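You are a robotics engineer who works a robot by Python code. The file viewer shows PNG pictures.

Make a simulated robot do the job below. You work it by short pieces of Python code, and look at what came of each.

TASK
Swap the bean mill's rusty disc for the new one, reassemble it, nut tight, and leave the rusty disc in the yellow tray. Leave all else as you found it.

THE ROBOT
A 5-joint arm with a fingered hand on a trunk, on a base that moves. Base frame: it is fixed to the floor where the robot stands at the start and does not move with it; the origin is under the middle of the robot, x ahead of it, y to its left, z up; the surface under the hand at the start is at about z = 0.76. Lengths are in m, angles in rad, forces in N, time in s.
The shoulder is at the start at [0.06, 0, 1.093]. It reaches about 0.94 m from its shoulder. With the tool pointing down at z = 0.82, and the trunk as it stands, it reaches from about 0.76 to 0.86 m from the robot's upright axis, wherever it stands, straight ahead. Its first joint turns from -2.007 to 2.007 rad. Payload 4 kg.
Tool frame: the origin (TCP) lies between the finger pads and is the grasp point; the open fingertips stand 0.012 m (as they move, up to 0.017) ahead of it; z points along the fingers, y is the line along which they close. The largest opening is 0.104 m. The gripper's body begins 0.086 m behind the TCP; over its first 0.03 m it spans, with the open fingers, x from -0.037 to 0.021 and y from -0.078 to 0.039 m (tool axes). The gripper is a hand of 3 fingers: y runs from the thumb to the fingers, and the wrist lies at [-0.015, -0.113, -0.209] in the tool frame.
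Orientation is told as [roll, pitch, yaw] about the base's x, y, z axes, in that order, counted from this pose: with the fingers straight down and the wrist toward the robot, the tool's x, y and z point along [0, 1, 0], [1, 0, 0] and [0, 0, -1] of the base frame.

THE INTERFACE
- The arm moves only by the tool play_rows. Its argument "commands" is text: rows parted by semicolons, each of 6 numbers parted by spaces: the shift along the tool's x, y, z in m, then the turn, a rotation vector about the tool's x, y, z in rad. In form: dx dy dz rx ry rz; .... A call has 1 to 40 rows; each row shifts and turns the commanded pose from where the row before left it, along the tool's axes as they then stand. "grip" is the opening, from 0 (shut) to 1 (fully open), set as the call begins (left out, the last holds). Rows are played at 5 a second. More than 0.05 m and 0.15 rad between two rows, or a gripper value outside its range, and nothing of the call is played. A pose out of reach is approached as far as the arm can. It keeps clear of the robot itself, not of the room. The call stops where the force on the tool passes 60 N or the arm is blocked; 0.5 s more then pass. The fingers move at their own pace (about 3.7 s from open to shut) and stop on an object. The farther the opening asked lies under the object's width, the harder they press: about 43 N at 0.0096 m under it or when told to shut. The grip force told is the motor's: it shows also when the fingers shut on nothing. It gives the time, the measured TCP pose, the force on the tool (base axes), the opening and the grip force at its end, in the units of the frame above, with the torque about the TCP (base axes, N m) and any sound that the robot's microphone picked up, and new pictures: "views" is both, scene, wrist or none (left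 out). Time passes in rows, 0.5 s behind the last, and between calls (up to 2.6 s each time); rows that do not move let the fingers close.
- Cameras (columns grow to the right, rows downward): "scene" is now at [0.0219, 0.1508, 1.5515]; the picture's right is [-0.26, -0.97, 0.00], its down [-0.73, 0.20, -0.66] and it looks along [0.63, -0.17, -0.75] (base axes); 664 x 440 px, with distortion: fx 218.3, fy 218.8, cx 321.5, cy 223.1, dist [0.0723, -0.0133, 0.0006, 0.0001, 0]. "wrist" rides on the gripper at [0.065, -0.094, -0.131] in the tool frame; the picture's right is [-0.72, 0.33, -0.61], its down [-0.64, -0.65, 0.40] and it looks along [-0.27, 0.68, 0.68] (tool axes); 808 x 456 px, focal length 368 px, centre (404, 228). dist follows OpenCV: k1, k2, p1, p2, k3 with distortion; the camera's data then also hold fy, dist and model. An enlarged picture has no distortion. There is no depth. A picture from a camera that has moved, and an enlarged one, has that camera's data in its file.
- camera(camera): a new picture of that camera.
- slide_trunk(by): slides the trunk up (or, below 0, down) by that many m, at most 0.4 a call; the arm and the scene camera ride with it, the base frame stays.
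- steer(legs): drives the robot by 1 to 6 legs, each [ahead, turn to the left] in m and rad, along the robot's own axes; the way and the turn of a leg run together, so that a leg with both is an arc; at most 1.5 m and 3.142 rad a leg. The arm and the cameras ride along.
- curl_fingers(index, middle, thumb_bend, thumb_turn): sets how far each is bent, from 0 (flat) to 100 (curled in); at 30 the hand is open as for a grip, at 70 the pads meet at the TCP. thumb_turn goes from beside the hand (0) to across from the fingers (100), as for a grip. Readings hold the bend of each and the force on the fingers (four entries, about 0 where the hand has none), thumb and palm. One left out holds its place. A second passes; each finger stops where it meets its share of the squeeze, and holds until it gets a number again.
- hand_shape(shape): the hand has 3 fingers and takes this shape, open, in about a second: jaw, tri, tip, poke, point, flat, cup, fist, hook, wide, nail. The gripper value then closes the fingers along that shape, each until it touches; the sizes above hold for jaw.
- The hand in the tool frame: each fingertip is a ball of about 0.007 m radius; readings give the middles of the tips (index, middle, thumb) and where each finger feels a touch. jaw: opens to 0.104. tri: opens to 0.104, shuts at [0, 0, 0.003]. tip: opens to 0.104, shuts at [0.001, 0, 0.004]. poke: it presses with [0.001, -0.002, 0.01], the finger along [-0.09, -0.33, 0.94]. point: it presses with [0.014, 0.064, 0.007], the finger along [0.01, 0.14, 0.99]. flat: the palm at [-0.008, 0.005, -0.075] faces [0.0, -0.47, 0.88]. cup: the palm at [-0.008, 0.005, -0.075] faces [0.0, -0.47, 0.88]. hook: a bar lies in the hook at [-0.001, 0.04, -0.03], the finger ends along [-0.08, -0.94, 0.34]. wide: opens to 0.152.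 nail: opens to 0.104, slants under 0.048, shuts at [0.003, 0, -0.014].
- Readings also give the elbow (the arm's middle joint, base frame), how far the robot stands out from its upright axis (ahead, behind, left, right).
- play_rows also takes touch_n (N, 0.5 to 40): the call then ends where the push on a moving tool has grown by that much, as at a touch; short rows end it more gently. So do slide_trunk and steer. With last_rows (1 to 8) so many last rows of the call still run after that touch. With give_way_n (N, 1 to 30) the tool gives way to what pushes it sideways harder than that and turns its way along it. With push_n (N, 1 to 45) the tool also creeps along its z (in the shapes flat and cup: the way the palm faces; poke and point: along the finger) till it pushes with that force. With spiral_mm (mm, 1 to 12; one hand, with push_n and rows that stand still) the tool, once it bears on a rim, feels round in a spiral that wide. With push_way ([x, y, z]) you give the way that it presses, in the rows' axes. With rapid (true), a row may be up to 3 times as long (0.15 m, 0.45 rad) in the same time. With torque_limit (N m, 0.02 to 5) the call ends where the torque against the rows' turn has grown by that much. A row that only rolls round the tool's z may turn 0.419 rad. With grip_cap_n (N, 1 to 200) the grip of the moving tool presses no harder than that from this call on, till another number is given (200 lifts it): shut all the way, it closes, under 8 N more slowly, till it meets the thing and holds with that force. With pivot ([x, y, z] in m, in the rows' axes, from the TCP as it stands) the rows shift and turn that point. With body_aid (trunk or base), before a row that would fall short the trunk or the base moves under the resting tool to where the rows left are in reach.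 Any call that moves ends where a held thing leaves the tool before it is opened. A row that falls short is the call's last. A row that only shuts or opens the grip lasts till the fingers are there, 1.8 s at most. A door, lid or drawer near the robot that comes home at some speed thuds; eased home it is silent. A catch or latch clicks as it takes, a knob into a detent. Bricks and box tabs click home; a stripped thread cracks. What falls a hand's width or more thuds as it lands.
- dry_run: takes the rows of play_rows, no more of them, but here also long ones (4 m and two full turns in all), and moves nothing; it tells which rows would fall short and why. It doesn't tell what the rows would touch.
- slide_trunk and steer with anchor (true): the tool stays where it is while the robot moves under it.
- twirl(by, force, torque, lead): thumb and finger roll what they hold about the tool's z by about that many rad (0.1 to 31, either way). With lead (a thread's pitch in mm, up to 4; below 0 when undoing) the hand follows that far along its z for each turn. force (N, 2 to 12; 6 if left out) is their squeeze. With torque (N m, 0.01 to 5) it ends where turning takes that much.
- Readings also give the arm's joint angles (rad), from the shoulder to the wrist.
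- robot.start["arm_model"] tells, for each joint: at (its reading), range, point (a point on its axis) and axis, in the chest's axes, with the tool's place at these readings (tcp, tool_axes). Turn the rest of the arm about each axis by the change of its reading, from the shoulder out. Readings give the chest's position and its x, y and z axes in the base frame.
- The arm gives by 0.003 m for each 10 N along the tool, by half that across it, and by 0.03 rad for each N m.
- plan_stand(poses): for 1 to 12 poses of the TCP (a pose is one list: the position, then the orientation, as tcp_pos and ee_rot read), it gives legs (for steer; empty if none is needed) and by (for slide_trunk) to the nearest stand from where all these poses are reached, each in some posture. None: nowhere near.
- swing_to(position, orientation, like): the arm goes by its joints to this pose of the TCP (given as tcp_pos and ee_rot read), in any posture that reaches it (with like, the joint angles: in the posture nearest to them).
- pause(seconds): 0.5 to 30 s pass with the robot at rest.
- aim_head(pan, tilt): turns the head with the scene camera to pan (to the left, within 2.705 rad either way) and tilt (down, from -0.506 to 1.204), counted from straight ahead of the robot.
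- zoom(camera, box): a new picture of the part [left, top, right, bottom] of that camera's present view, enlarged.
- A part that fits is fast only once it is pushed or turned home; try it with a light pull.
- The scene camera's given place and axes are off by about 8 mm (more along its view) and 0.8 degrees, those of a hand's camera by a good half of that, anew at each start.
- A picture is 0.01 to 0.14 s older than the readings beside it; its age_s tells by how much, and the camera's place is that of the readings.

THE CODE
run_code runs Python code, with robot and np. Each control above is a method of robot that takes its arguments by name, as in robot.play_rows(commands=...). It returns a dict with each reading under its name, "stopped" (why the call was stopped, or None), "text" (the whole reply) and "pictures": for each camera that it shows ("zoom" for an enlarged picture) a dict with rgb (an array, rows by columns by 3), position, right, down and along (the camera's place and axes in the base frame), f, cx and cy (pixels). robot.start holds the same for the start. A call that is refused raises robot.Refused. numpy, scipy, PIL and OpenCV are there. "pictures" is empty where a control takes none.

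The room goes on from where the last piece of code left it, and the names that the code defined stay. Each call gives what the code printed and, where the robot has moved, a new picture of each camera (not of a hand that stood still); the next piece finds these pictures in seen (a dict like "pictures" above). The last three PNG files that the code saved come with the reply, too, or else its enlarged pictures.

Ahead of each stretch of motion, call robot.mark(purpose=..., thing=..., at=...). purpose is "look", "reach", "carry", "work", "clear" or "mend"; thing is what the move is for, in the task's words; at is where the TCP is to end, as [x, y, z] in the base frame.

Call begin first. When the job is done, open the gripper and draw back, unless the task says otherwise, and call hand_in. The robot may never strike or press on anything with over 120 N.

Request:
begin()

```text
The code runs in /workdir/runs/start0.
clock: 0.0
tcp_pos: [0.563, 0.0179, 0.9546]
ee_rot: [0.001, 0.0, 0.001]
wrist_force: [0.3, 0.5, -0.3]
torque: [-0.02, 0.0, 0.02]
gripper_width: 0.1035
grasp_force: 0.0
shape: jaw
bend: [30.0, 30.0, 30.0, 97.0]
finger forces: [0.0, 0.0, 0.0, 0.1, 0.1, 0.0]
fingertips: [[0.006, 0.0585, 0.0034], [-0.0109, 0.0589, 0.0046], [0.0001, -0.0592, 0.002]]
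joint angles: [-0.005, 0.284, 0.0, 2.147, 0.0, 0.063, 0.003]
elbow: [0.1915, 0.0001, 1.4086]
trunk travel left (down, up): [-0.606, 0.384]
robot x, y, heading: [-0.0037, -0.0002, 0.001]
stands out: [0.64, 0.286, 0.326, 0.326]
chest position: [-0.0001, 0.0002, 1.0911]
chest axes: [[1.0, 0.0, 0.0], [0.0, 1.0, -0.0001], [0.0, 0.0001, 1.0]]
head pan, tilt: [-0.264, 0.855]
at 0 s; pictures: scene, wrist
```

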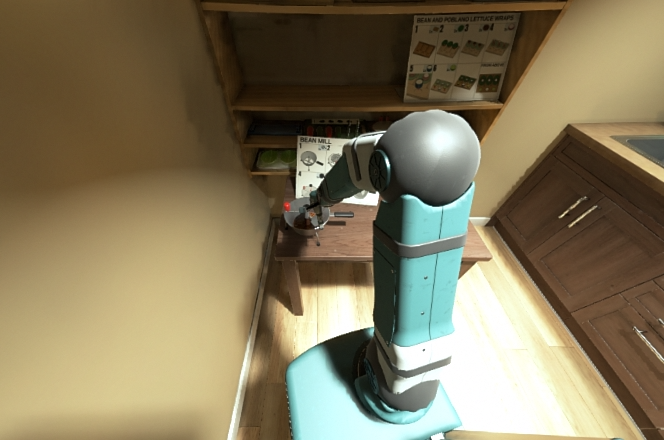

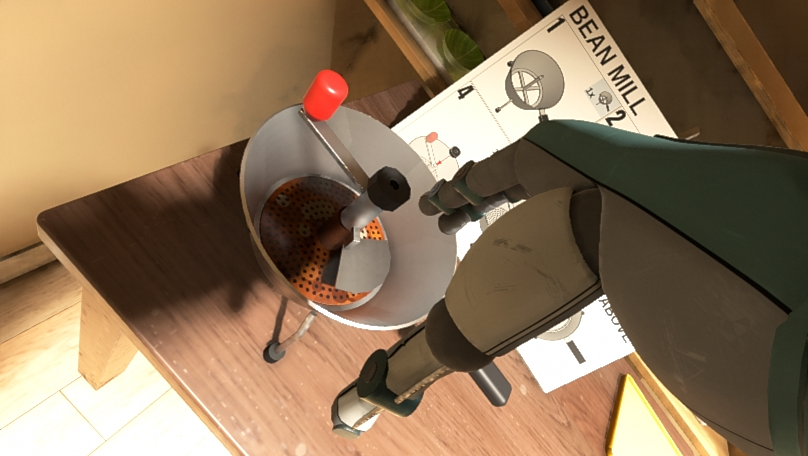

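```python
print(robot.start["text"])
print(robot.start["arm_model"])
for k,v in robot.start["pictures"].items(): print(k,{a:b for a,b in v.items() if a!='rgb'})
z=robot.zoom(camera="scene",box=[270,120,400,260])
z=robot.zoom(camera="wrist",box=[220,50,520,380])
z=robot.zoom(camera="scene",box=[260,170,500,300])
```

```text
clock: 0.0
tcp_pos: [0.563, 0.0179, 0.9546]
ee_rot: [0.001, 0.0, 0.001]
wrist_force: [0.3, 0.5, -0.3]
torque: [-0.02, 0.0, 0.02]
gripper_width: 0.1035
grasp_force: 0.0
shape: jaw
bend: [30.0, 30.0, 30.0, 97.0]
finger forces: [0.0, 0.0, 0.0, 0.1, 0.1, 0.0]
fingertips: [[0.006, 0.0585, 0.0034], [-0.0109, 0.0589, 0.0046], [0.0001, -0.0592, 0.002]]
joint angles: [-0.005, 0.284, 0.0, 2.147, 0.0, 0.063, 0.003]
elbow: [0.1915, 0.0001, 1.4086]
trunk travel left (down, up): [-0.606, 0.384]
robot x, y, heading: [-0.0037, -0.0002, 0.001]
stands out: [0.64, 0.286, 0.326, 0.326]
chest position: [-0.0001, 0.0002, 1.0911]
chest axes: [[1.0, 0.0, 0.0], [0.0, 1.0, -0.0001], [0.0, 0.0001, 1.0]]
head pan, tilt: [-0.264, 0.855]
{'at': [-0.00489, 0.28519, 0.0, 2.14745, 0.0, 0.06318, 0.00401], 'range': [[-1.95477, 1.95477], [-0.31416, 2.70526], [0.0, 0.0], [0.03491, 2.56563], [0.0, 0.0], [-2.00713, 2.00713], [-3.00197, 3.00197]], 'point': [[0.06, -0.0001, -0.0999], [0.06, -0.0001, 0.0001], [0.0886, 0.0, 0.0978], [0.1913, 0.0005, 0.3152], [0.2935, 0.001, 0.2534], [0.4505, 0.0018, 0.0704], [0.4927, 0.002, 0.0145]], 'axis': [[0.0, 0.0001, -1.0], [-0.0048, 1.0, 0.0001], [0.0, 0.0, 0.0], [-0.0048, 1.0, 0.0001], [0.0, 0.0, 0.0], [-0.0048, 1.0, 0.0001], [0.6018, 0.003, -0.7986]], 'slides': [False, False, False, False, False, False, False], 'tcp': [0.564, 0.0176, -0.1388], 'tool_axes': [[-0.0016, 1.0, 0.0025], [1.0, 0.0016, 0.0], [0.0, 0.0025, -1.0]]}
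scene {'position': array([0.0219, 0.1508, 1.5515]), 'right': array([-2.612e-01, -9.653e-01,  1.000e-04]), 'down': array([-0.7284,  0.197 , -0.6563]), 'along': array([ 0.6335, -0.1715, -0.7545]), 'f': 218.3, 'cx': 321.5, 'cy': 223.1, 'fy': 218.8, 'dist': array([ 0.0723, -0.0133,  0.0006,  0.0001,  0.    ]), 'model': 'radial', 'age_s': 0.026}
wrist {'position': array([0.4696, 0.0825, 1.0856]), 'right': array([ 0.3289, -0.7203,  0.6108]), 'down': array([-0.6509, -0.6415, -0.4059]), 'along': array([ 0.6842, -0.2641, -0.6798]), 'f': 367.8, 'cx': 404.0, 'cy': 228.0, 'age_s': 0.036}
at 0 s; pictures: 002_zoom.png, 003_zoom.png, 004_zoom.png
```

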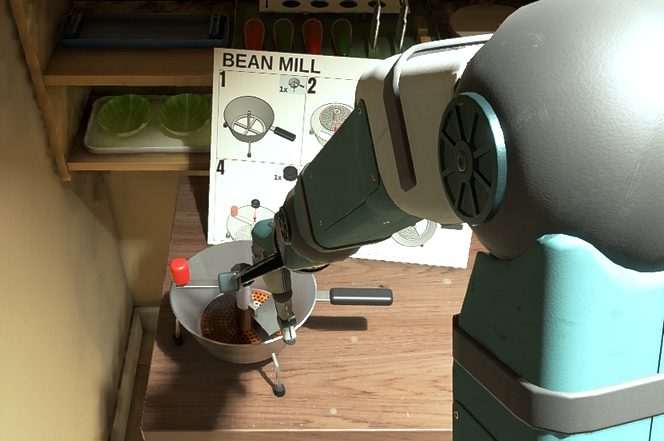

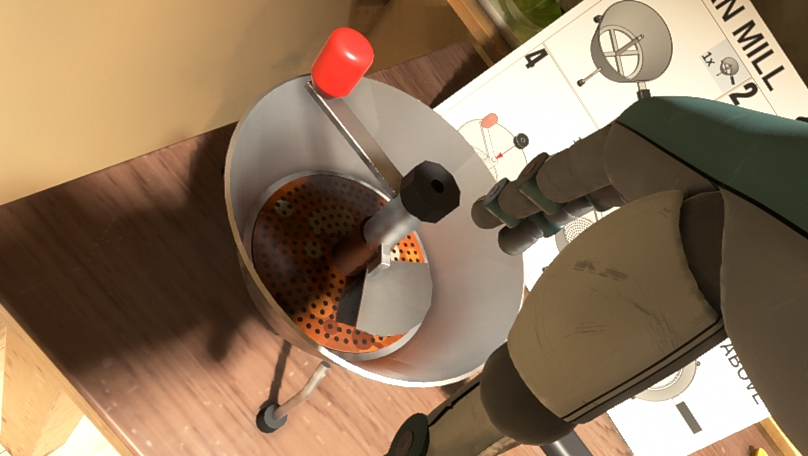

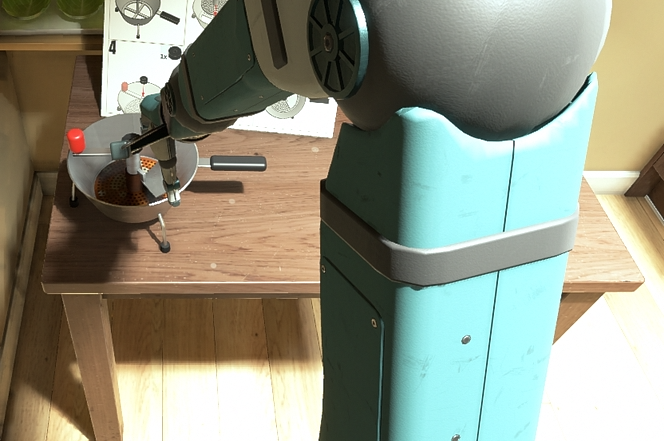

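```python
z=robot.zoom(camera="wrist",box=[380,0,700,200])
z=robot.zoom(camera="wrist",box=[480,260,808,456])
z=robot.zoom(camera="scene",box=[275,185,355,250])
```

```text
at 0 s; pictures: 005_zoom.png, 006_zoom.png, 007_zoom.png
```

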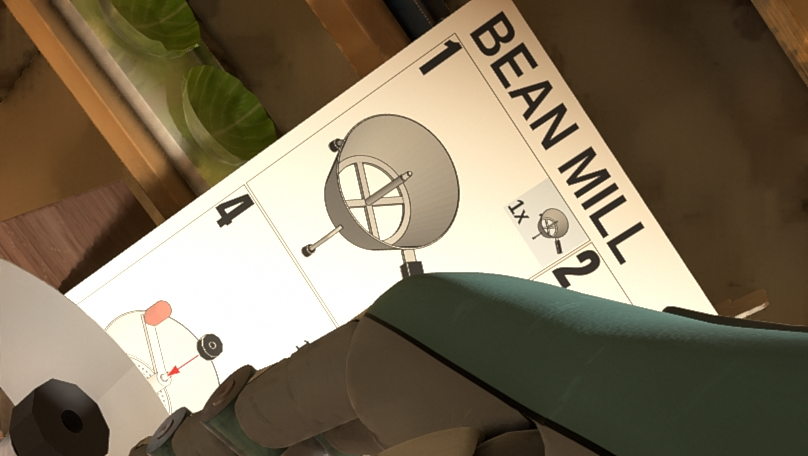

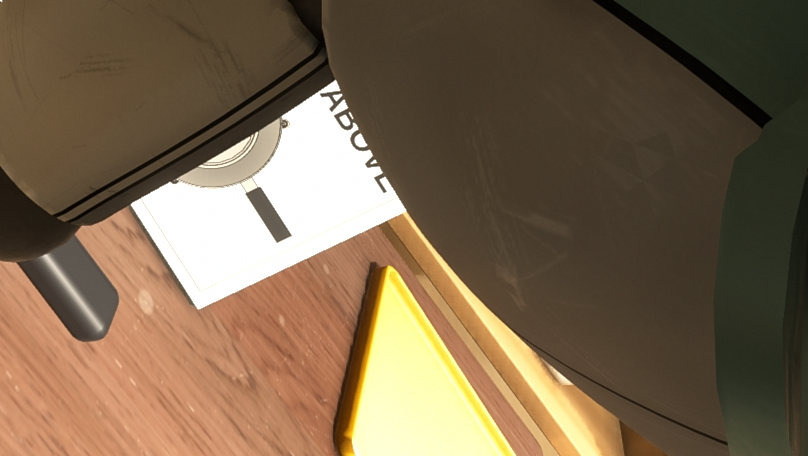

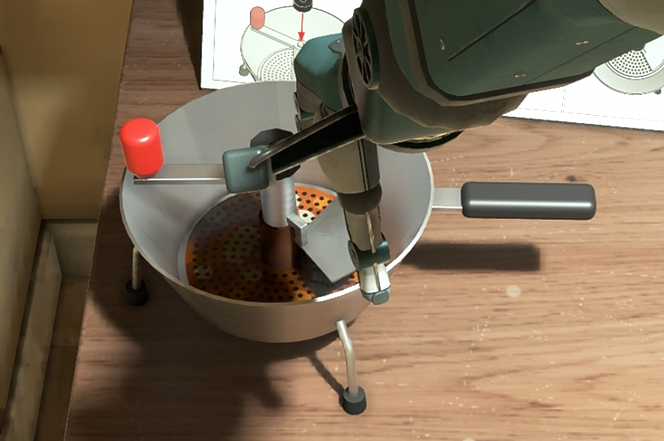

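```python
import numpy as np, cv2
from scipy.spatial.transform import Rotation as Rot
from PIL import Image, ImageDraw
np.set_printoptions(precision=4,suppress=True,linewidth=150)
R0=np.array([[0,1,0],[1,0,0],[0,0,-1.]]).T
def Rof(rpy): return Rot.from_euler('xyz',rpy).as_matrix()@R0
def rpyof(R): return Rot.from_matrix(R@R0.T).as_euler('xyz')
def ray(p,u,v):
    x=(u-p['cx'])/p['f']; y=(v-p['cy'])/p.get('fy',p['f'])
    if p.get('dist') is not None:
        K=np.array([[p['f'],0,p['cx']],[0,p['fy'],p['cy']],[0,0,1]])
        x,y=cv2.undistortPoints(np.array([[[u,v]]],float),K,np.array(p['dist']))[0,0]
    d=np.array(p['right'])*x+np.array(p['down'])*y+np.array(p['along'])
    return np.array(p['position']),d/np.linalg.norm(d)
def onz(p,u,v,z):
    o,d=ray(p,u,v); return o+d*(z-o[2])/d[2]
def proj(p,X):
    d=np.array(X)-np.array(p['position'])
    x=d@np.array(p['right'])/(d@np.array(p['along'])); y=d@np.array(p['down'])/(d@np.array(p['along']))
    if p.get('dist') is not None:
        k1,k2,p1,p2,k3=p['dist']; r2=x*x+y*y; s=1+k1*r2+k2*r2*r2
        x,y=x*s+2*p1*x*y+p2*(r2+2*x*x), y*s+p1*(r2+2*y*y)+2*p2*x*y
    return np.stack([p['cx']+p['f']*x,p['cy']+p.get('fy',p['f'])*y],-1)
def tri(*obs):
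    A=np.zeros((3,3));b=np.zeros(3);rs=[]
    for p,u,v in obs:
        o,d=ray(p,u,v);M=np.eye(3)-np.outer(d,d);A+=M;b+=M@o;rs.append((o,M))
    X=np.linalg.solve(A,b)
    return X,[round(float(np.linalg.norm(M@(X-o))),4) for o,M in rs]
AM=robot.start['arm_model']
def fk(q):
    R=np.eye(3);t=np.zeros(3)
    for i in range(7):
        a=np.array(AM['axis'][i])
        if np.linalg.norm(a)<.5: continue
        a=a/np.linalg.norm(a);p=np.array(AM['point'][i])
        Ri=Rot.from_rotvec(a*(q[i]-AM['at'][i])).as_matrix()
        t=R@(p-Ri@p)+t;R=R@Ri
    return R@np.array(AM['tcp'])+t, R@np.array(AM['tool_axes']).T
print(robot.start.keys())
S0=robot.start['pictures']['scene'];W0=robot.start['pictures']['wrist']
zs=robot.zoom(camera="scene",box=[275,185,355,250])['pictures']['zoom']
zw=robot.zoom(camera="wrist",box=[220,50,520,380])['pictures']['zoom']
print({a:b for a,b in zs.items() if a!='rgb'})
print('knob',tri((zs,141,148),(zw,342,63)))
print('foot',tri((zs,354,401),(zw,270,418)))
print('nut',tri((zs,272,146),(zw,430,191)))
print('handle end',tri((zs,594,201),(W0,506,397)))
for uv in [(43,282),(643,280)]:
    pass
print(onz(W0,38,220,.76),onz(W0,627,376,.77),onz(W0,610,452,.77))
for uv in [(275,258),(491,257),(286,178)]: print(onz(S0,*uv,.76))
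```

```text
dict_keys(['stopped', 'text', 'clock', 'tcp_pos', 'ee_rot', 'wrist_force', 'torque', 'gripper_width', 'grasp_force', 'shape', 'bend', 'finger forces', 'fingertips', 'joint angles', 'elbow', 'trunk travel left (down, up)', 'robot x, y, heading', 'stands out', 'chest position', 'chest axes', 'head pan, tilt', 'pictures', 'arm_model'])
{'position': array([0.0219, 0.1508, 1.5515]), 'right': array([-0.2612, -0.9653,  0.0001]), 'down': array([-0.7284,  0.197 , -0.6563]), 'along': array([ 0.6335, -0.1715, -0.7545]), 'f': 1485.3, 'cx': 375.8, 'cy': 258.1, 'age_s': 0.026}
knob (array([0.6943, 0.1175, 0.9051]), [0.0043, 0.0043])
foot (array([0.5839, 0.011 , 0.7427]), [0.0029, 0.0029])
nut (array([0.6343, 0.0468, 0.9396]), [0.0011, 0.0011])
handle end (array([ 0.6152, -0.1539,  0.8644]), [0.0048, 0.0048])
[0.5641 0.2013 0.76  ] [ 0.8846 -0.5576  0.77  ] [ 0.7243 -0.4885  0.77  ]
[0.5504 0.2101 0.76  ]
[ 0.328  -0.6519  0.76  ]
[1.0757 0.0797 0.76  ]
at 0 s; pictures: 008_zoom.png, 009_zoom.png
```

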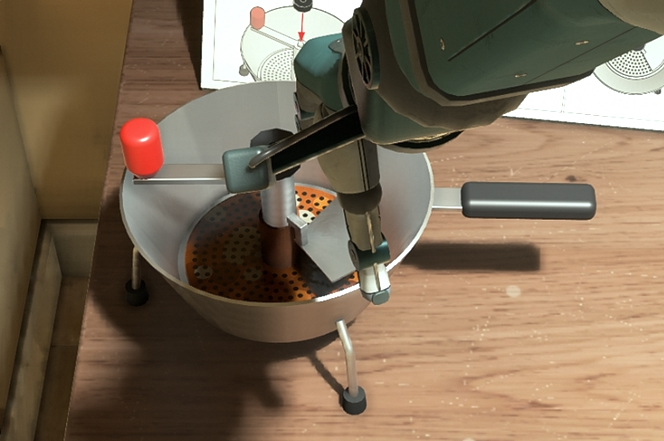

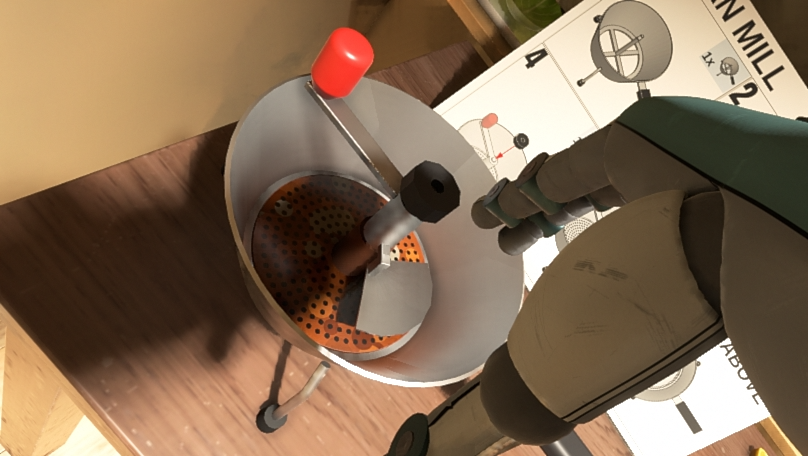

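```python
last=robot.start
J1=np.array([0.06,0.0001])
def yaw_for(p,off=0.015):
    d=np.array(p[:2])-J1; r=np.linalg.norm(d)
    return np.arctan2(d[1],d[0])-np.arcsin(off/r)
def Rdown(p,pitch=0.): return Rof([0,pitch,yaw_for(p)])
def cur(): return np.array(last['tcp_pos']),Rof(last['ee_rot'])
def rows_from(poses,start=None):
    p,R=start if start is not None else cur(); out=[]
    for q,S in poses:
        out.append(np.r_[R.T@(q-p),Rot.from_matrix(R.T@S).as_rotvec()]);p,R=q,S
    return out
def txt(rows): return "; ".join(" ".join("%.5f"%v for v in r) for r in rows)
def show(r,keys=('clock','stopped','tcp_pos','ee_rot','wrist_force','torque','gripper_width','grasp_force','finger forces','fingertips','joint angles','chest position')):
    for k in keys: print(k,r.get(k))
def do(name,**kw):
    global last
    r=getattr(robot,name)(**kw)
    if 'tcp_pos' in r: last=r
    return r
def ease(n):
    t=np.arange(1,n+1)/n; return 0.5*t+0.5*(3*t*t-2*t**3)
p0,_=cur()
poses=[]
for s in ease(11):
    a=0.035+(-0.68-0.035)*s; r=0.503
    p=np.array([0.06+r*np.cos(a),r*np.sin(a),p0[2]+0.04*min(1,s*1.5)])
    poses.append((p,Rdown(p)))
rows=rows_from(poses)
print(np.array(rows))
print(robot.dry_run(commands=txt(rows))['text'])
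```

```text
[[-0.0208 -0.     -0.0034 -0.     -0.001   0.0369]
 [-0.0278  0.0001 -0.0046  0.      0.      0.0553]
 [-0.0335 -0.0001 -0.0056  0.      0.      0.0666]
 [-0.0375 -0.0003 -0.0063  0.      0.      0.0747]
 [-0.04   -0.0004 -0.0067  0.      0.      0.0795]
 [-0.0408 -0.0004 -0.0068  0.      0.      0.0811]
 [-0.04   -0.0004 -0.0066  0.      0.      0.0795]
 [-0.0375 -0.0003  0.      0.      0.      0.0747]
 [-0.0335 -0.0001  0.      0.      0.      0.0666]
 [-0.0278  0.0001  0.      0.      0.      0.0553]
 [-0.0205  0.0002  0.      0.      0.      0.0408]]
every row is in reach
fingertips at the last pose, as now bent (base frame): [[0.5, -0.35, 0.99], [0.49, -0.363, 0.989], [0.408, -0.278, 0.991]]
at 0 s; pictures: scene, wrist
```

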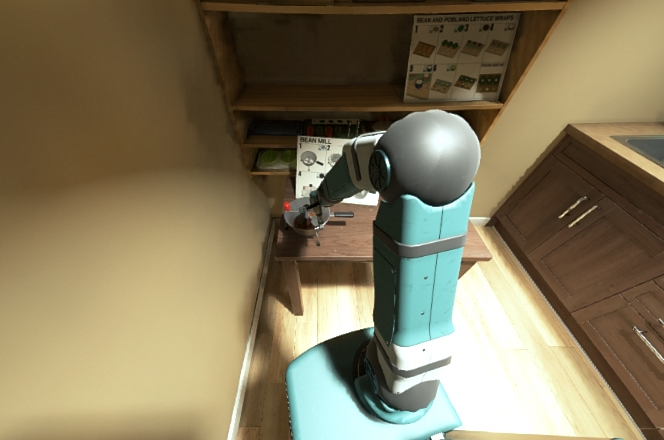

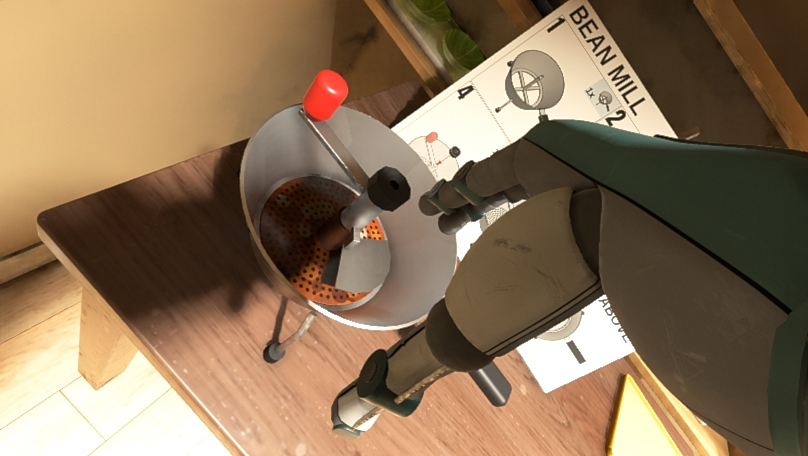

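```python
zwn=robot.zoom(camera="wrist",box=[320,145,455,235])['pictures']['zoom']
robot.mark(purpose="look",thing="new disc, yellow tray and the bean mill's sheet",at=poses[-1][0].tolist())
r=do('play_rows',commands=txt(rows),views='both');show(r)
S1=r['pictures']['scene'];W1=r['pictures']['wrist']
zs1=robot.zoom(camera="scene",box=[285,130,395,210])['pictures']['zoom']
zs2=robot.zoom(camera="scene",box=[275,185,355,250])['pictures']['zoom']
```

```text
clock 2.9
stopped None
tcp_pos [0.4532, -0.316, 0.9919]
ee_rot [0.003, -0.003, -0.712]
wrist_force [0.5, 0.0, -0.1]
torque [-0.02, 0.02, -0.01]
gripper_width 0.1036
grasp_force 0.0
finger forces [0.1, 0.1, 0.0, 0.0, 0.0, 0.1]
fingertips [[0.006, 0.0585, 0.0034], [-0.0109, 0.0589, 0.0046], [0.0001, -0.0592, 0.002]]
joint angles [0.707, 0.208, 0.0, 2.117, 0.0, 0.169, 0.003]
chest position [-0.0001, 0.0002, 1.0911]
at 3 s; pictures: scene, wrist, 012_zoom.png, 014_zoom.png, 015_zoom.png
```

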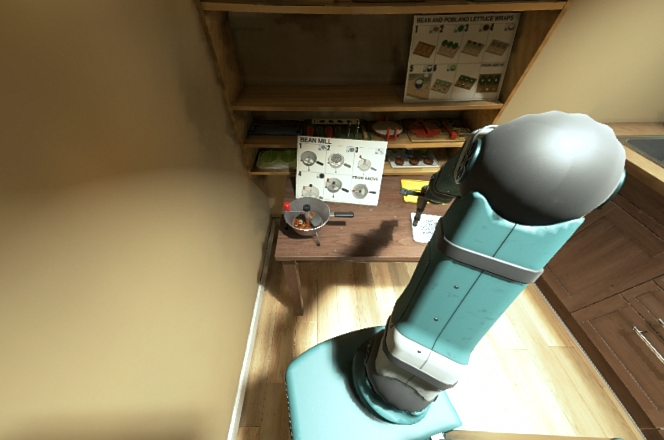

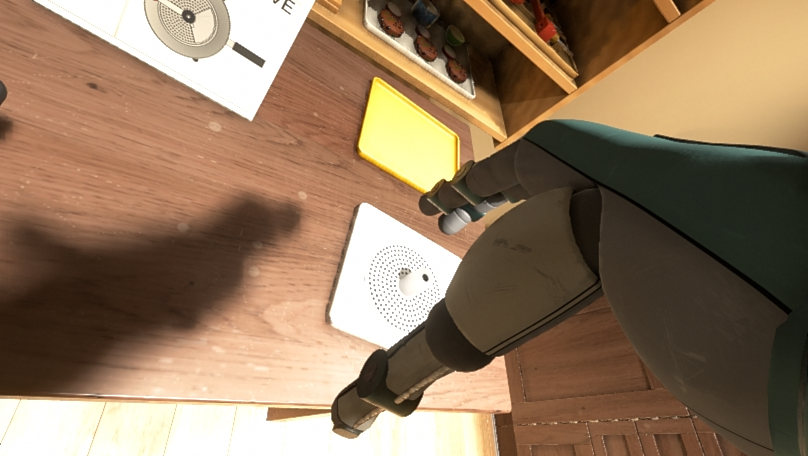

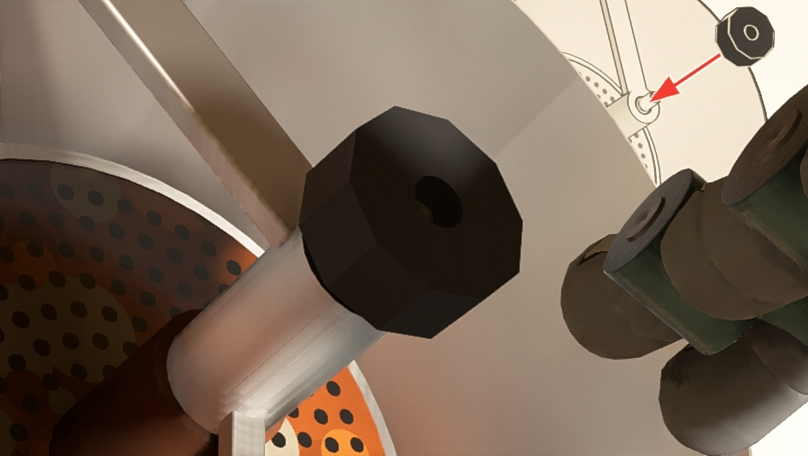

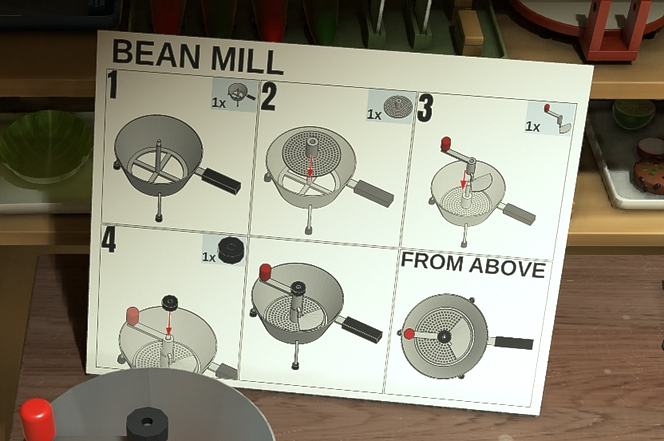

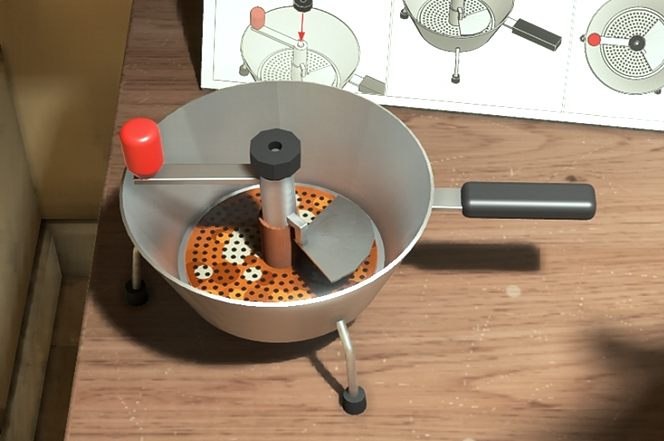

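```python
za=robot.zoom(camera="scene",box=[325,142,390,178])['pictures']['zoom']
zs3=robot.zoom(camera="scene",box=[282,196,334,236])['pictures']['zoom']
zw1=robot.zoom(camera="wrist",box=[320,225,490,345])['pictures']['zoom']
```

```text
at 3 s; pictures: 017_zoom.png, 018_zoom.png, 019_zoom.png
```

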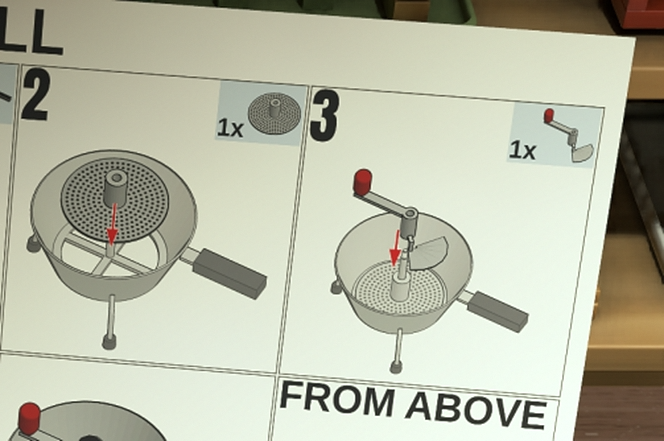

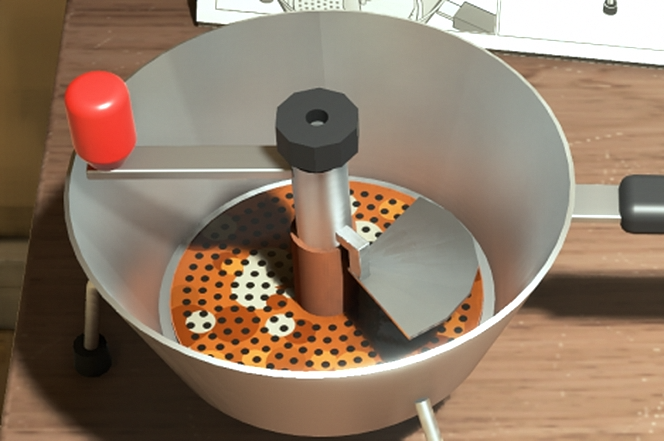

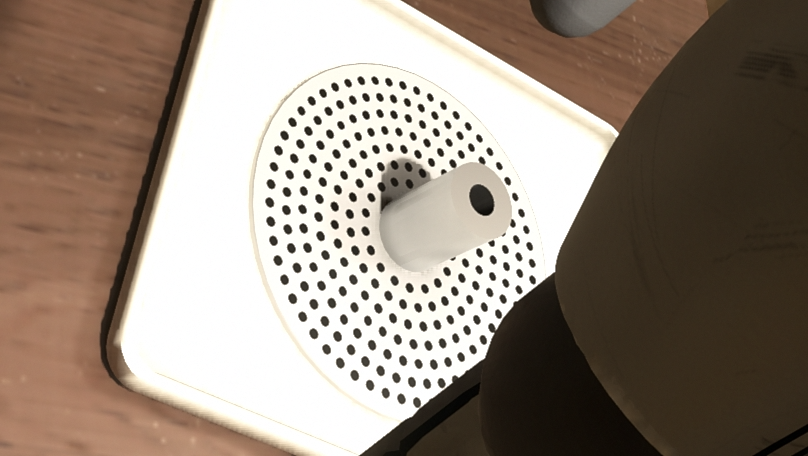

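```python
za=robot.zoom(camera="scene",box=[352,142,390,176])['pictures']['zoom']
za=robot.zoom(camera="scene",box=[296,140,345,176])['pictures']['zoom']
za=robot.zoom(camera="scene",box=[296,170,382,206])['pictures']['zoom']
```

```text
at 3 s; pictures: 020_zoom.png, 021_zoom.png, 022_zoom.png
```

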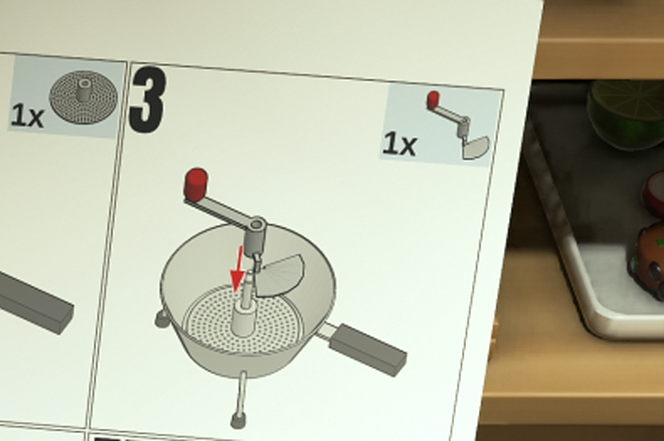

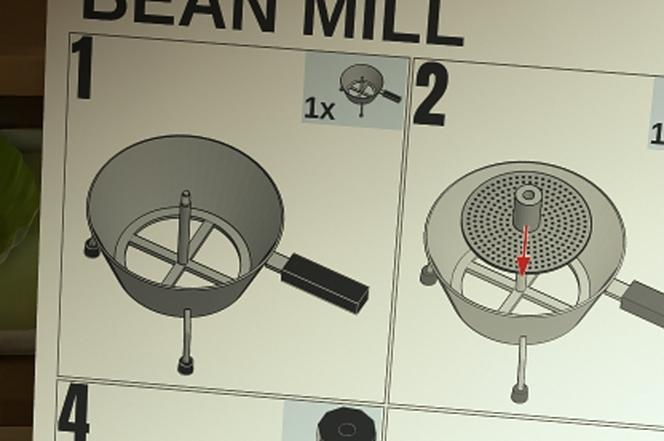

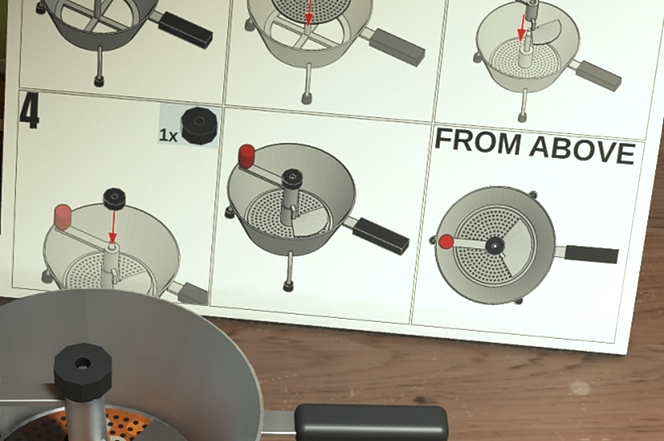

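```python
from scipy.optimize import least_squares
zw2=robot.zoom(camera="wrist",box=[170,60,480,235])['pictures']['zoom']
zs4=robot.zoom(camera="scene",box=[345,170,455,250])['pictures']['zoom']
def circfit(obs,x0):
    def res(x):
        o=[]
        for p,pts in obs:
            for u,v in pts:
                X=onz(p,u,v,x[2]);o.append(np.hypot(X[0]-x[0],X[1]-x[1])-x[3])
        return np.array(o)/x[3]
    s=least_squares(res,x0);return s.x,np.abs(s.fun*s.x[3]).max()
rim_s=[(330,11),(573,195),(66,205),(330,377),(200,353),(500,320),(470,46),(160,58)]
rim_w=[(225,190),(420,386),(300,344),(325,74),(440,127),(523,290),(260,98),(490,363)]
print('rim',circfit([(zs3,rim_s),(zw,rim_w)],[.68,.03,.86,.1]))
nut_s=[(297,91),(322,87),(346,94),(358,109),(356,128),(339,143),(313,148),(290,141),(276,124),(280,105)]
nut_w=[(396,106),(447,120),(495,165),(522,223),(520,271),(480,296),(425,284),(373,236),(351,181),(357,133)]
print('nut',circfit([(zs3,nut_s),(zwn,nut_w)],[.68,.03,.89,.016]))
d_s=[(172,305),(484,305),(300,182),(400,186),(215,215),(460,232)]
d_w=[(252,240),(310,175),(365,352),(290,322),(275,186),(350,184)]
print('disc',circfit([(zs3,d_s),(zw,d_w)],[.68,.03,.80,.06]))
print('sheet corner',tri((W0,546,392),(W1,252,120)),tri((W0,546,392),(W1,252,120),(zs1,541,414)))
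print('tray corner',tri((W0,627,375),(W1,376,77)))
print('feet',onz(zs2,354,404,.765),onz(zs2,136,295,.765),onz(zw,270,420,.765))
print('new disc',[onz(zw1,*uv,.767) for uv in [(254,200),(360,64),(300,345),(500,150),(418,232)]])
```

```text
rim (array([0.6704, 0.038 , 0.8706, 0.0982]), np.float64(0.005983487342891128))
nut (array([0.6243, 0.0474, 0.951 , 0.0138]), np.float64(0.003136555484355272))
disc (array([0.688 , 0.0373, 0.7856, 0.0659]), np.float64(0.003609355259978353))
sheet corner (array([ 0.74  , -0.3474,  0.7613]), [0.0001, 0.0001]) (array([ 0.7372, -0.3449,  0.7598]), [0.0033, 0.0039, 0.0072])
tray corner (array([ 0.8934, -0.5665,  0.7671]), [0.0017, 0.0017])
feet [0.5652 0.0184 0.765 ] [0.6927 0.1399 0.765 ] [0.5761 0.0122 0.765 ]
new disc [array([ 0.5348, -0.4642,  0.767 ]), array([ 0.5842, -0.5215,  0.767 ]), array([ 0.4874, -0.4709,  0.767 ]), array([ 0.5512, -0.5807,  0.767 ]), array([ 0.5213, -0.5302,  0.767 ])]
at 3 s; pictures: 023_zoom.png, 024_zoom.png
```

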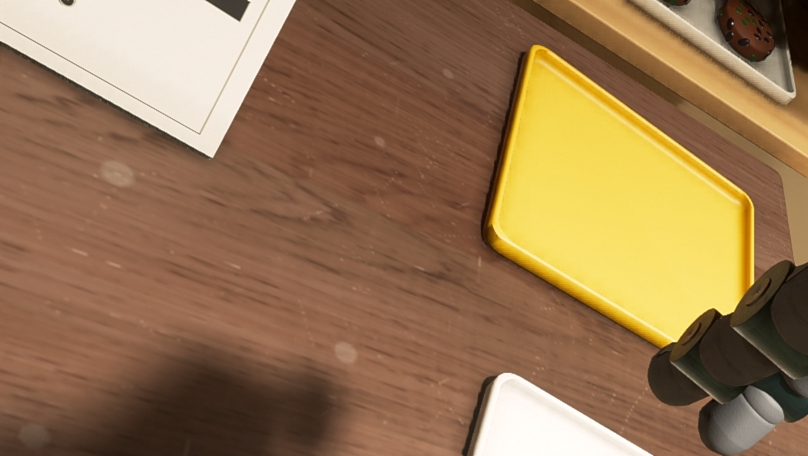

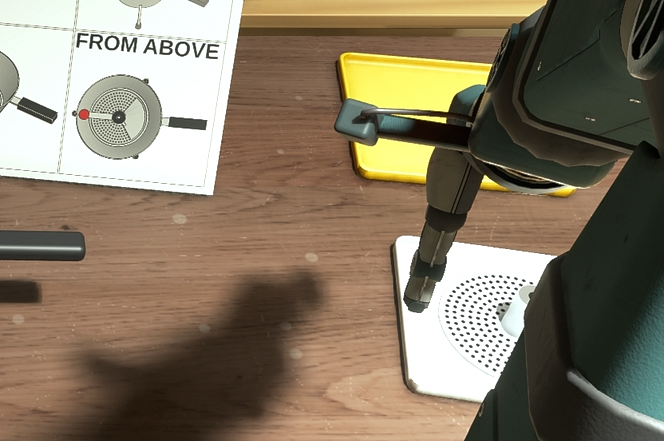

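```python
import glob,os
print(os.getcwd(),sorted(glob.glob('*.png')))
print(Image.open('006_zoom.png').info)
def mount(p,r):
    R=Rof(r['ee_rot']);t=np.array(r['tcp_pos'])
    return R.T@(p['position']-t),R.T@np.array([p['right'],p['down'],p['along']]).T
print(mount(W0,robot.start),mount(W1,last))
CT,CR=mount(W1,last)
def wcam(p,R):
    M=R@CR;return dict(position=p+R@CT,right=M[:,0],down=M[:,1],along=M[:,2],f=367.8,cx=404,cy=228)
for p in [(0.62,-0.16,0.98),(0.65,-0.11,0.97),(0.665,-0.07,0.96),(0.675,-0.03,0.95),(0.68,0.035,0.94),(0.68,0.035,0.89)]:
    p=np.array(p);c=wcam(p,Rdown(p));print(p,c['position'],proj(c,[[.68,.035,.9],[.68,.035,.8]]).ravel())
```

```text
/workdir/runs/start0 []
Traceback (most recent call last):
  File "code9", line 4, in <module>
    print(Image.open('006_zoom.png').info)
          ~~~~~~~~~~^^^^^^^^^^^^^^^^
FileNotFoundError: [Errno 2] No such file or directory: '006_zoom.png'
at 3 s; pictures: none, as the robot has not moved
```

```python
def mount(p,r):
    R=Rof(r['ee_rot']);t=np.array(r['tcp_pos'])
    return R.T@(p['position']-t),R.T@np.array([p['right'],p['down'],p['along']]).T
print(mount(W0,robot.start),mount(W1,last))
CT,CR=mount(W1,last)
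def wcam(p,R):
    M=R@CR;return dict(position=p+R@CT,right=M[:,0],down=M[:,1],along=M[:,2],f=367.8,cx=404,cy=228)
for p in [(0.62,-0.16,0.98),(0.65,-0.11,0.97),(0.665,-0.07,0.96),(0.675,-0.03,0.95),(0.68,0.035,0.94),(0.68,0.035,0.89)]:
    p=np.array(p);c=wcam(p,Rdown(p));print(p,c['position'],proj(c,[[.68,.035,.9],[.68,.035,.8]]).ravel())
```

```text
(array([ 0.0648, -0.0933, -0.1309]), array([[-0.72  , -0.6413, -0.2655],
       [ 0.3282, -0.6515,  0.6839],
       [-0.6115,  0.4053,  0.6795]])) (array([ 0.0656, -0.0933, -0.1327]), array([[-0.7183, -0.6423, -0.2677],
       [ 0.3288, -0.6524,  0.6828],
       [-0.6131,  0.4025,  0.6798]]))
[ 0.62 -0.16  0.98] [ 0.5507 -0.0694  1.1127] [-26.5552  91.2517   1.6249 192.3423]
[ 0.65 -0.11  0.97] [ 0.5724 -0.0264  1.1027] [ 89.2275 162.8357  84.5596 240.7613]
[ 0.665 -0.07   0.96 ] [0.5818 0.008  1.0927] [171.2521 209.218  144.551  273.0414]
[ 0.675 -0.03   0.95 ] [0.5868 0.0423 1.0827] [245.7958 253.0508 199.7453 304.2039]
[0.68  0.035 0.94 ] [0.5847 0.0976 1.0727] [352.0695 322.073  280.7389 353.615 ]
[0.68  0.035 0.89 ] [0.5847 0.0976 1.0227] [409.8189 296.5366 311.1938 340.1481]
at 3 s; pictures: none, as the robot has not moved
```

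```python
CMD=poses[-1]
LOG=[]
def play(poses,views='none',extra=0,**kw):
    global CMD
    rows=rows_from(poses,CMD)+[np.zeros(6)]*extra
    r=do('play_rows',commands=txt(rows),views=views,**kw)
    CMD=poses[-1] if (r['stopped'] is None and len(poses)) else (CMD if r['stopped'] is None else cur())
    LOG.append(r)
    return r
def line(p1,n,p0=None,e=True):
    p0=CMD[0] if p0 is None else np.array(p0);p1=np.array(p1,float)
    return [(p0+(p1-p0)*s,Rdown(p0+(p1-p0)*s)) for s in (ease(n) if e else np.arange(1,n+1)/n)]
def Z(cam,box): return robot.zoom(camera=cam,box=[int(round(b)) for b in box])['pictures']['zoom']
robot.mark(purpose="reach",thing="nut",at=[0.68,0.035,0.89])
r=play(line([0.64,-0.13,0.97],9),views='both',grip=0.6);show(r)
R2=r;S2=r['pictures']['scene'];W2=r['pictures']['wrist'];print(mount(W2,r))
z2a=Z('wrist',[0,30,330,330]);z2b=Z('wrist',[0,90,170,220])
```

```text
clock 5.1
stopped None
tcp_pos [0.6412, -0.1295, 0.9701]
ee_rot [0.002, 0.003, -0.247]
wrist_force [-0.3, 0.3, 0.0]
torque [-0.01, 0.0, 0.0]
gripper_width 0.0623
grasp_force 0.1
finger forces [0.1, 0.1, 0.0, 0.0, 0.0, 0.1]
fingertips [[0.0063, 0.0373, 0.0042], [-0.0114, 0.0391, 0.0042], [0.0001, -0.0388, 0.0029]]
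joint angles [0.246, 0.469, 0.0, 1.798, 0.0, 0.234, 0.003]
chest position [0.0, 0.0002, 1.0911]
(array([ 0.0646, -0.093 , -0.1316]), array([[-0.7193, -0.64  , -0.2704],
       [ 0.3258, -0.6544,  0.6824],
       [-0.6136,  0.4028,  0.6792]]))
at 5 s; pictures: scene, wrist, 026_zoom.png, 027_zoom.png
```

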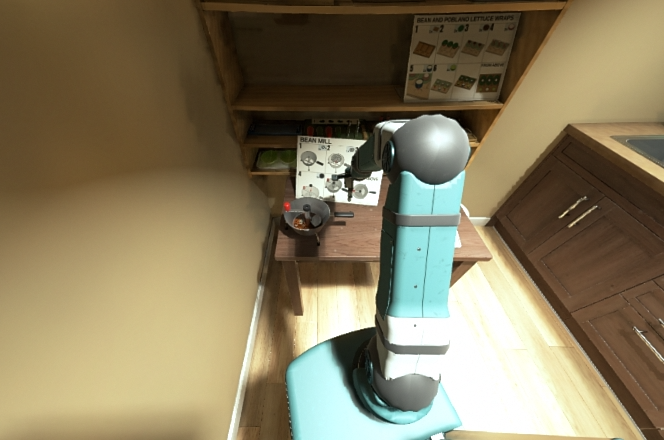

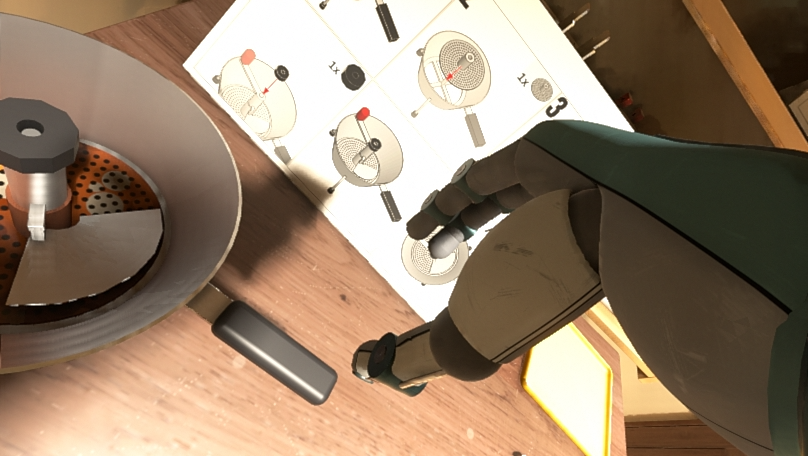

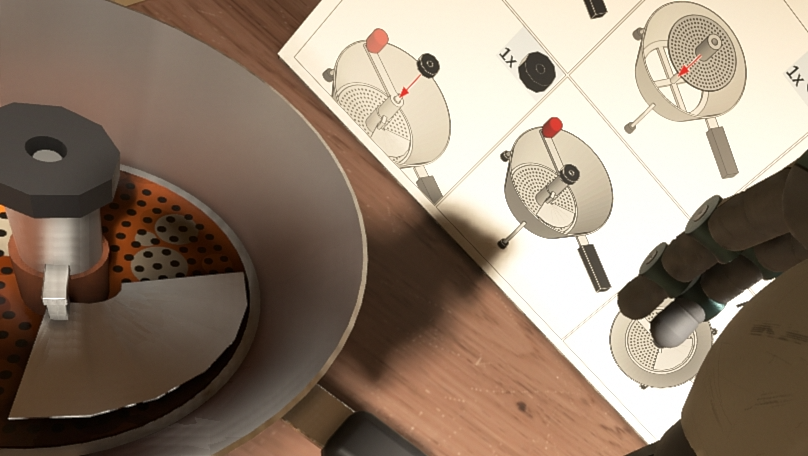

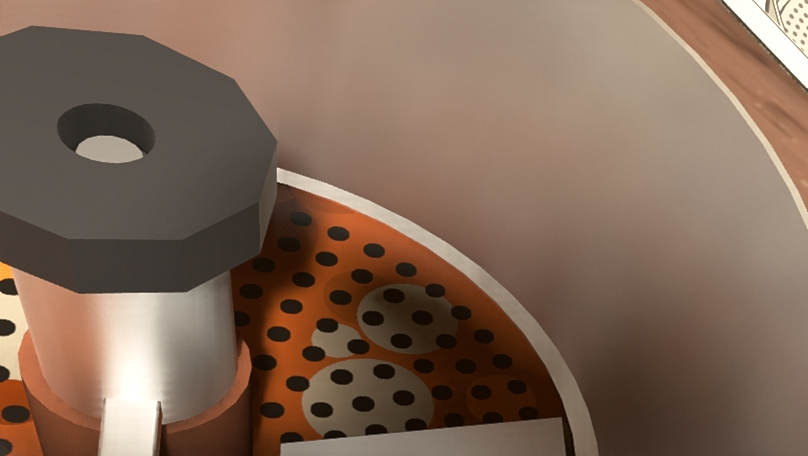

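```python
z2f=Z('wrist',[390,190,480,270]);z2t=Z('wrist',[335,325,425,400]);z2s=Z('scene',[325,168,377,208])
def tipsw(r):
    return np.array(r['tcp_pos'])+np.array(r['fingertips'])@Rof(r['ee_rot']).T
def over(p,pts=(),circles=(),balls=(),name=None,lines=()):
    im=Image.fromarray(np.array(p['rgb']).astype('uint8'));d=ImageDraw.Draw(im)
    for X in pts:
        u,v=proj(p,X);d.line([u-5,v,u+5,v],fill=(0,255,0));d.line([u,v-5,u,v+5],fill=(0,255,0))
    for c in circles:
        C,rad=c[:2];n=np.array(c[2]) if len(c)>2 else np.array([0,0,1.])
        a=np.cross(n,[1,0,0]);a/=np.linalg.norm(a);b=np.cross(n,a)
        t=np.linspace(0,2*np.pi,60)[:,None]
        d.line([tuple(x) for x in proj(p,np.array(C)+rad*(np.cos(t)*a+np.sin(t)*b))],fill=(0,255,255))
    for C,rad in balls:
        n=np.array(C)-p['position'];n/=np.linalg.norm(n)
        a=np.cross(n,[0,1,0]);a/=np.linalg.norm(a);b=np.cross(n,a);t=np.linspace(0,2*np.pi,60)[:,None]
        d.line([tuple(x) for x in proj(p,np.array(C)+rad*(np.cos(t)*a+np.sin(t)*b))],fill=(255,0,255))
    for L in lines: d.line([tuple(x) for x in proj(p,np.array(L))],fill=(0,255,0))
    if name: im.save(name)
    return im
B=[(t,.007) for t in tipsw(R2)]
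over(z2f,balls=B,name='a.png');over(z2t,balls=B,name='b.png');over(z2s,balls=B,name='c.png')
print(tri((zwn,439,201),(z2b,106,133)))
print(tri((zw,357,327),(z2a,9,418)),tri((zw,429,263),(z2b,562,418)),tri((zwn,751,32),(z2a,430,63)))
```

```text
(array([0.6761, 0.0356, 0.9073]), [0.0004, 0.0004])
(array([0.6185, 0.015 , 0.8388]), [0.0008, 0.0008]) (array([ 0.7137, -0.0138,  0.8139]), [0.0005, 0.0005]) (array([ 0.9073, -0.0349,  0.8284]), [0.0001, 0.0001])
at 5 s; pictures: a.png, b.png, c.png
```

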